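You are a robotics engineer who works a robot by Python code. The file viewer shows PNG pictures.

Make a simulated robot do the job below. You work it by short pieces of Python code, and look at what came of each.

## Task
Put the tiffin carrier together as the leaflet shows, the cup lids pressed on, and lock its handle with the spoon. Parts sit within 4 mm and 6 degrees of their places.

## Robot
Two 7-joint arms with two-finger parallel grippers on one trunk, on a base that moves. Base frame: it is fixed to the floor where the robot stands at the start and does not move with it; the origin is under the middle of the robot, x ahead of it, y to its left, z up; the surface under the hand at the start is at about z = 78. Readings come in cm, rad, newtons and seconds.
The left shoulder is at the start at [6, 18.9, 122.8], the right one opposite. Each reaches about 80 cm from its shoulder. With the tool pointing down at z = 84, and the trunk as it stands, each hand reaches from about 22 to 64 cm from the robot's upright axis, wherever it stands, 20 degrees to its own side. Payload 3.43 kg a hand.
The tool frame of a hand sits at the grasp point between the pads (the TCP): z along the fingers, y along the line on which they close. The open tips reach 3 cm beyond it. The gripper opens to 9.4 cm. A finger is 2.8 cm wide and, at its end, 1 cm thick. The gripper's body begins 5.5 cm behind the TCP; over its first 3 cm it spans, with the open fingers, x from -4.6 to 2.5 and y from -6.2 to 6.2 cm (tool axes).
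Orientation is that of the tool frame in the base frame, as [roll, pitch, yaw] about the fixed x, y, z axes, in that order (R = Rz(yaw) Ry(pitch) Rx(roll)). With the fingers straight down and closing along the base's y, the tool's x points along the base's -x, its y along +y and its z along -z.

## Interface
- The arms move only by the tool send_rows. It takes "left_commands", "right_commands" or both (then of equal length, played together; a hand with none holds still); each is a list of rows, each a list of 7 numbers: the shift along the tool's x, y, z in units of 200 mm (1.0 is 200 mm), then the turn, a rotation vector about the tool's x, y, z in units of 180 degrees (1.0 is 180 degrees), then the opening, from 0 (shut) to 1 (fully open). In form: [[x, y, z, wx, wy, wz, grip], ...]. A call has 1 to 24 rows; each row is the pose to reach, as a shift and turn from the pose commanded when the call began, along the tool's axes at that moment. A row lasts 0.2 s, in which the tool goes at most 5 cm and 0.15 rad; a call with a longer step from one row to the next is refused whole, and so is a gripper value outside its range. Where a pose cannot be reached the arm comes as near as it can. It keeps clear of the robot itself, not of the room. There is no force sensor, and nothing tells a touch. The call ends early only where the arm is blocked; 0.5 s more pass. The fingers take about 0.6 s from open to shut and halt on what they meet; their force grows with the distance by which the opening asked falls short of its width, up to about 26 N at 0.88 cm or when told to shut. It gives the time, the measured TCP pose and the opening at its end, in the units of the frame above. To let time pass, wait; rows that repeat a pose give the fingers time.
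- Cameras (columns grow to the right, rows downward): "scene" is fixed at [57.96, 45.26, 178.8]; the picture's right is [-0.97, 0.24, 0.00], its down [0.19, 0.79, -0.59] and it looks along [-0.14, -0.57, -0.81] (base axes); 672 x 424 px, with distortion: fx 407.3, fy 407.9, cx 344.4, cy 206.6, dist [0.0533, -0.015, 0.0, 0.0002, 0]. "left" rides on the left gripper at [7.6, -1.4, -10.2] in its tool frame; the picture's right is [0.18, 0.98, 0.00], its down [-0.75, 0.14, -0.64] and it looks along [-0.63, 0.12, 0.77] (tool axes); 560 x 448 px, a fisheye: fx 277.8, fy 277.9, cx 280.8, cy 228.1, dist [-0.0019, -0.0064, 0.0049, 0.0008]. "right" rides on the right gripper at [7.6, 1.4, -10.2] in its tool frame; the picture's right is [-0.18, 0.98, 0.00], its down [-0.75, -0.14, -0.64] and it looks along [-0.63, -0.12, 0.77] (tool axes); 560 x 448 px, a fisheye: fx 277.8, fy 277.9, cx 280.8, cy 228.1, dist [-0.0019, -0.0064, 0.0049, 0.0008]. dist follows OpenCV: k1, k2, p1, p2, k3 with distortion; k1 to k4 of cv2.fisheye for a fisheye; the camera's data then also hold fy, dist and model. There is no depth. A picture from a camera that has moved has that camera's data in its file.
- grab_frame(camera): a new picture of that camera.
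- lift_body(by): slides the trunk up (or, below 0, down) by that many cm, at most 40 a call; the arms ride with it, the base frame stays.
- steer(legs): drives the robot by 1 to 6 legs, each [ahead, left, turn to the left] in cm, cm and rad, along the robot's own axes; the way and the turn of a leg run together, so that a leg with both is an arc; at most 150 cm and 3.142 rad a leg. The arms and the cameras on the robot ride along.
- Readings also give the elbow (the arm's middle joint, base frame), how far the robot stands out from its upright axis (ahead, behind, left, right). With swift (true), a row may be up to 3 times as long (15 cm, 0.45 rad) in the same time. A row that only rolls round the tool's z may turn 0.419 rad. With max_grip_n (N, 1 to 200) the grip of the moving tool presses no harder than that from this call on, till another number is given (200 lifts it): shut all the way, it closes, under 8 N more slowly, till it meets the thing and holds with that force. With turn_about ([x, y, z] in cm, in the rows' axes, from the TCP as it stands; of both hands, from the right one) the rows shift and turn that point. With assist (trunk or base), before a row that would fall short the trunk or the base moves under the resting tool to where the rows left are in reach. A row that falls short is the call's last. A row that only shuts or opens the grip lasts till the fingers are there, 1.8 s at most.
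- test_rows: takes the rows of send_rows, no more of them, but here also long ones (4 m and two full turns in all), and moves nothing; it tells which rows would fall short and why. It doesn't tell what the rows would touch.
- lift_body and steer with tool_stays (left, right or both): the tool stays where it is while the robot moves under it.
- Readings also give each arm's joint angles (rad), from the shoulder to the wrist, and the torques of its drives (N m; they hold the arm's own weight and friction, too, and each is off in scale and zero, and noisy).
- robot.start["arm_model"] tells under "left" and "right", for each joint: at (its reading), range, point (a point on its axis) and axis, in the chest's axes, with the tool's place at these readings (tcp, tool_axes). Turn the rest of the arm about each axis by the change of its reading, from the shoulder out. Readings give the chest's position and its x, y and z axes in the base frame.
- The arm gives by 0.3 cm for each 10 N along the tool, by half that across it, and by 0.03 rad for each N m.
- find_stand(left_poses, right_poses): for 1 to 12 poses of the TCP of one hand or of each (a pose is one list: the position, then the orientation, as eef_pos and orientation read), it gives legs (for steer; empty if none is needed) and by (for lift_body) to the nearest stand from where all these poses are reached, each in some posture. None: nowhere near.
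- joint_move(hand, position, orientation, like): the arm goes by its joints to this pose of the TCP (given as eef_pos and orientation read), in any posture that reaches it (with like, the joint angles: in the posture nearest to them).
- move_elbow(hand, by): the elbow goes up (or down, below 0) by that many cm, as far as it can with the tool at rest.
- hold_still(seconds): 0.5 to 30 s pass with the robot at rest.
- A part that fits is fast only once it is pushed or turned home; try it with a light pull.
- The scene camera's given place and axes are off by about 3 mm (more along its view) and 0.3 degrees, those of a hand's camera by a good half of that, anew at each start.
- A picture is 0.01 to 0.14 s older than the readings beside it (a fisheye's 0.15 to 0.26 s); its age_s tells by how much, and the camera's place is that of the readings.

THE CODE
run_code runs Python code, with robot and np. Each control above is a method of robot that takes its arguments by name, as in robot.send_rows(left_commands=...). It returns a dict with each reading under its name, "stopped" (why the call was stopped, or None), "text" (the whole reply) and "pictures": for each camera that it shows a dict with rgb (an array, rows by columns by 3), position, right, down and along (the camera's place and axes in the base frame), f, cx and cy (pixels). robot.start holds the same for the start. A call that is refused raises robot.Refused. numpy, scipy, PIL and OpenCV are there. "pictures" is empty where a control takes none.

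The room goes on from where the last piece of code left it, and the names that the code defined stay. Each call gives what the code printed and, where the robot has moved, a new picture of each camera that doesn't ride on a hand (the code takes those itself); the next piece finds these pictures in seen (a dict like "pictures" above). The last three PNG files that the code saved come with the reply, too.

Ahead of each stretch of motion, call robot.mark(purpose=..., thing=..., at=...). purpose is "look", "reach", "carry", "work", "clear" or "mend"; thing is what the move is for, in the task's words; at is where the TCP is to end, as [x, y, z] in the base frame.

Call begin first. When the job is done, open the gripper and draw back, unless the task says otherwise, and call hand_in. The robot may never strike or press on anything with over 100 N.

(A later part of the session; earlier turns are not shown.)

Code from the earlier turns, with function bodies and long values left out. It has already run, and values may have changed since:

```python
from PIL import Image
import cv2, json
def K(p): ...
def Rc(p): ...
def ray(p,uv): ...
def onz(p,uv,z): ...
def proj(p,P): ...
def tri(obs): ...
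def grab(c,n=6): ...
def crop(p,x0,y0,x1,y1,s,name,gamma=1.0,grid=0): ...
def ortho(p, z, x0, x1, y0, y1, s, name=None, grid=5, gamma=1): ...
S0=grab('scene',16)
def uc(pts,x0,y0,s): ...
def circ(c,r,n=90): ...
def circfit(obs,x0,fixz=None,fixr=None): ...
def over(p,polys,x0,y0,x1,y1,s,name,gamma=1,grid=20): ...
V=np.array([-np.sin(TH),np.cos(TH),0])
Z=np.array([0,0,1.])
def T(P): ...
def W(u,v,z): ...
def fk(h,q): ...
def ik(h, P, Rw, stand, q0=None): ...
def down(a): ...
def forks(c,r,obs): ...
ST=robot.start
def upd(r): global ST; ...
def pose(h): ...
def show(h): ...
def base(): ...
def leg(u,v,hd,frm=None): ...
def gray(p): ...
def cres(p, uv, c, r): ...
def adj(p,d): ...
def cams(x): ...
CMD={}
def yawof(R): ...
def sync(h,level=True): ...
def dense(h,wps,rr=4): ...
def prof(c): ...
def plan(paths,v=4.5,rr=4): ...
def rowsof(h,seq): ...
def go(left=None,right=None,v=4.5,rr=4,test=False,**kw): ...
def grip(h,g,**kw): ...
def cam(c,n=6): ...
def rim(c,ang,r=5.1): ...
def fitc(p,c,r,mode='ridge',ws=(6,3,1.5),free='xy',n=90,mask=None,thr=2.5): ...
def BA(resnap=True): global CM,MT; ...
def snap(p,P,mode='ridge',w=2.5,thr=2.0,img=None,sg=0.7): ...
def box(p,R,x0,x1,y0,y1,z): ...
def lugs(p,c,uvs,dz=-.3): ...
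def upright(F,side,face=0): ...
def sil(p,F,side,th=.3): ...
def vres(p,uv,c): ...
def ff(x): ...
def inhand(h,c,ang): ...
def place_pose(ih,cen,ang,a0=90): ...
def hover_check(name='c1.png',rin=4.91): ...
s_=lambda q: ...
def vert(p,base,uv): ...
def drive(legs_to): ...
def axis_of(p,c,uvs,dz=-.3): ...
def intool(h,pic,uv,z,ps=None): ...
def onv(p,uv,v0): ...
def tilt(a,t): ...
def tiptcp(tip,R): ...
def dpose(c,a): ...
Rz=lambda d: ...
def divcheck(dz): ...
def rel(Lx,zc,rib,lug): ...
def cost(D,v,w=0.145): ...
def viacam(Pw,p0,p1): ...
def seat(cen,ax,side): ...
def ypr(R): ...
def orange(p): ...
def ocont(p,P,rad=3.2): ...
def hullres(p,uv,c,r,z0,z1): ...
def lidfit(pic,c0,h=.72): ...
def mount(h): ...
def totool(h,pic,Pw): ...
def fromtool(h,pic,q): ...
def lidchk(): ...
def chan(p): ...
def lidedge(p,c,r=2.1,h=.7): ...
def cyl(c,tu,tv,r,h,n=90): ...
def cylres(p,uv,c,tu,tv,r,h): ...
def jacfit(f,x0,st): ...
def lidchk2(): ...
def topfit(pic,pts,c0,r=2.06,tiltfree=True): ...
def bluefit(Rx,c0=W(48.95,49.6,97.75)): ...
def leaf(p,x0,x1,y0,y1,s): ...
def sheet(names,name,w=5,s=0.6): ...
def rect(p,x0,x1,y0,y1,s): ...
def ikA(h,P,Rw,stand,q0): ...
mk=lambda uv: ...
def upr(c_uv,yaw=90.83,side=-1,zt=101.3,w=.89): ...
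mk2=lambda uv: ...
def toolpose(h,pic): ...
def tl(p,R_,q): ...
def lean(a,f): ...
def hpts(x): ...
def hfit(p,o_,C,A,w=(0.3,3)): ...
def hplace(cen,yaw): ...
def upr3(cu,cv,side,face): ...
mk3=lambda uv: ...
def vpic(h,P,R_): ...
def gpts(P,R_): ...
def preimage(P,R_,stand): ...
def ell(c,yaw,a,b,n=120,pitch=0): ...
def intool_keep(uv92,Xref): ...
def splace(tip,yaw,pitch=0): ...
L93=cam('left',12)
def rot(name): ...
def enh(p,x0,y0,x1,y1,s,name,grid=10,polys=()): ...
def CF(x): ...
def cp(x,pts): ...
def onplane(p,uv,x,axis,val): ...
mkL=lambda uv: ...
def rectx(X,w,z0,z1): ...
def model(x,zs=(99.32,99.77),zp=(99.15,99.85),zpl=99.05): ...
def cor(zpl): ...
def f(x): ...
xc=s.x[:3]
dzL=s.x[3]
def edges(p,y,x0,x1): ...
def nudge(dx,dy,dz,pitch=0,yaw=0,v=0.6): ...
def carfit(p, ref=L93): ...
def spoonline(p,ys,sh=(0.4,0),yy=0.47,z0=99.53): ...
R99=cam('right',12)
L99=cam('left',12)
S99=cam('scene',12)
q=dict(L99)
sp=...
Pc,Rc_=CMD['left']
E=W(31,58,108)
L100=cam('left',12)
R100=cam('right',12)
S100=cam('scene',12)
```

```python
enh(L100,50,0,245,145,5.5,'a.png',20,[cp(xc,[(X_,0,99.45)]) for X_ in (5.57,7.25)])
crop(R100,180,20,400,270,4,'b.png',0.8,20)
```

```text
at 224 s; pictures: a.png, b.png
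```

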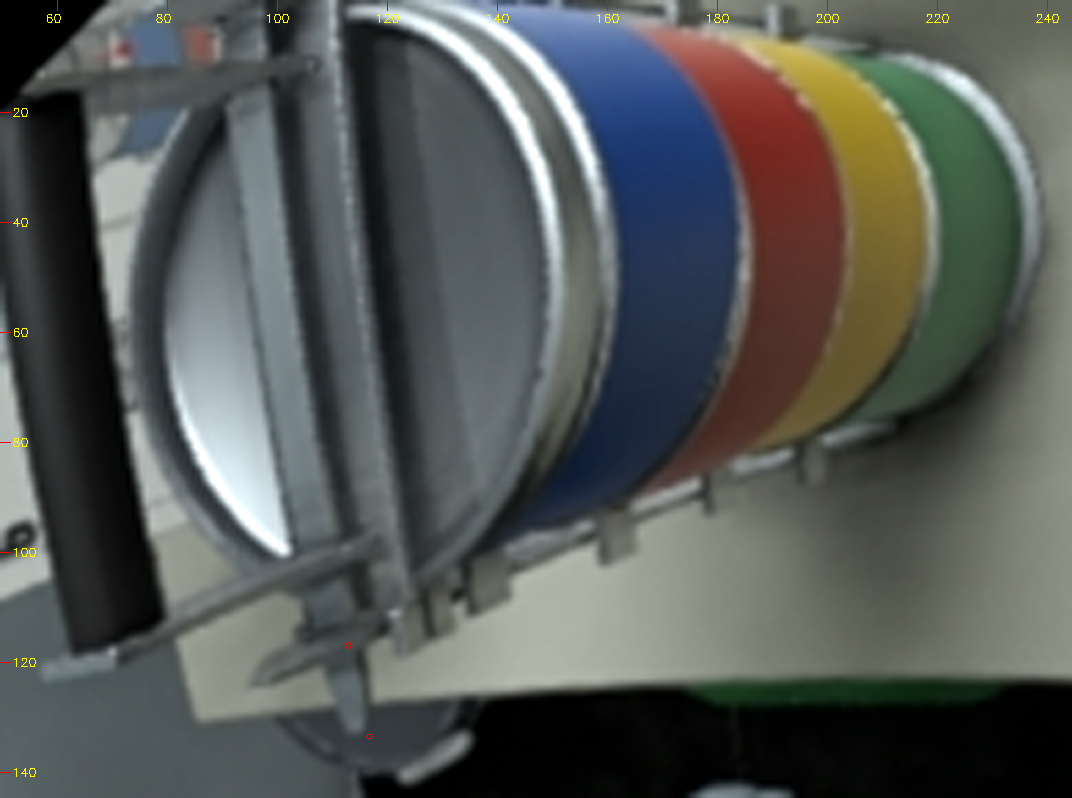

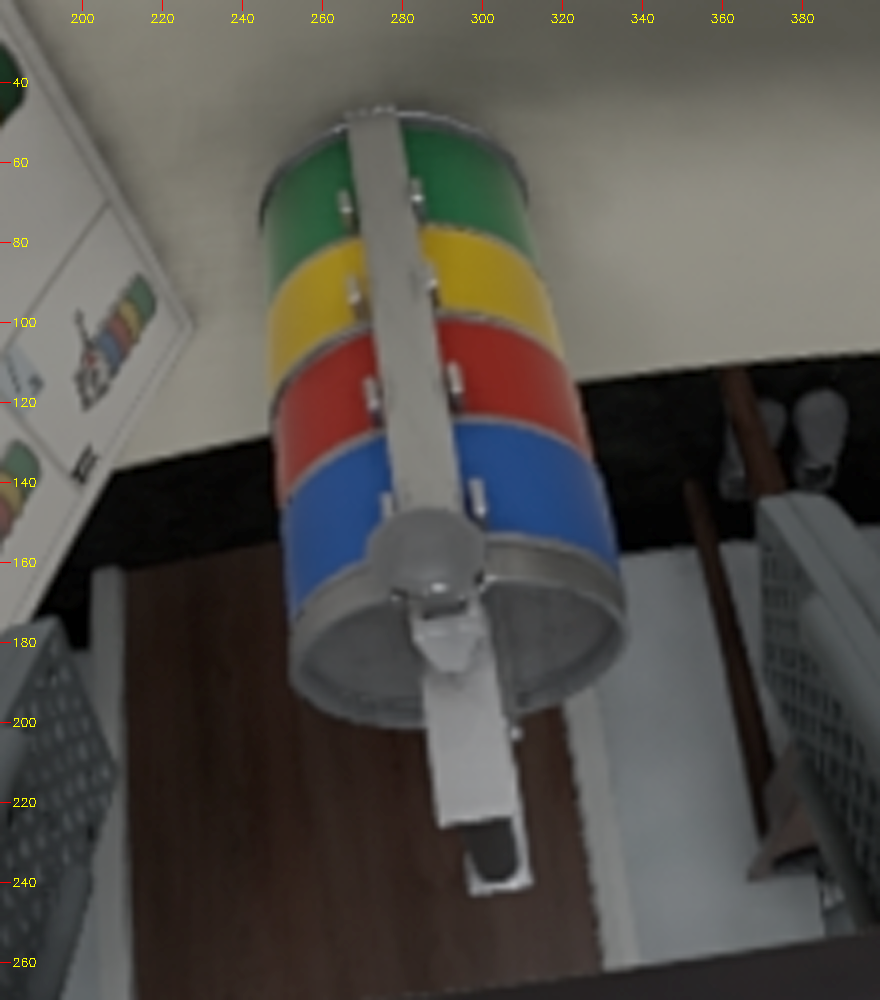

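Request:
hand_in()

```text
Handed in.
```

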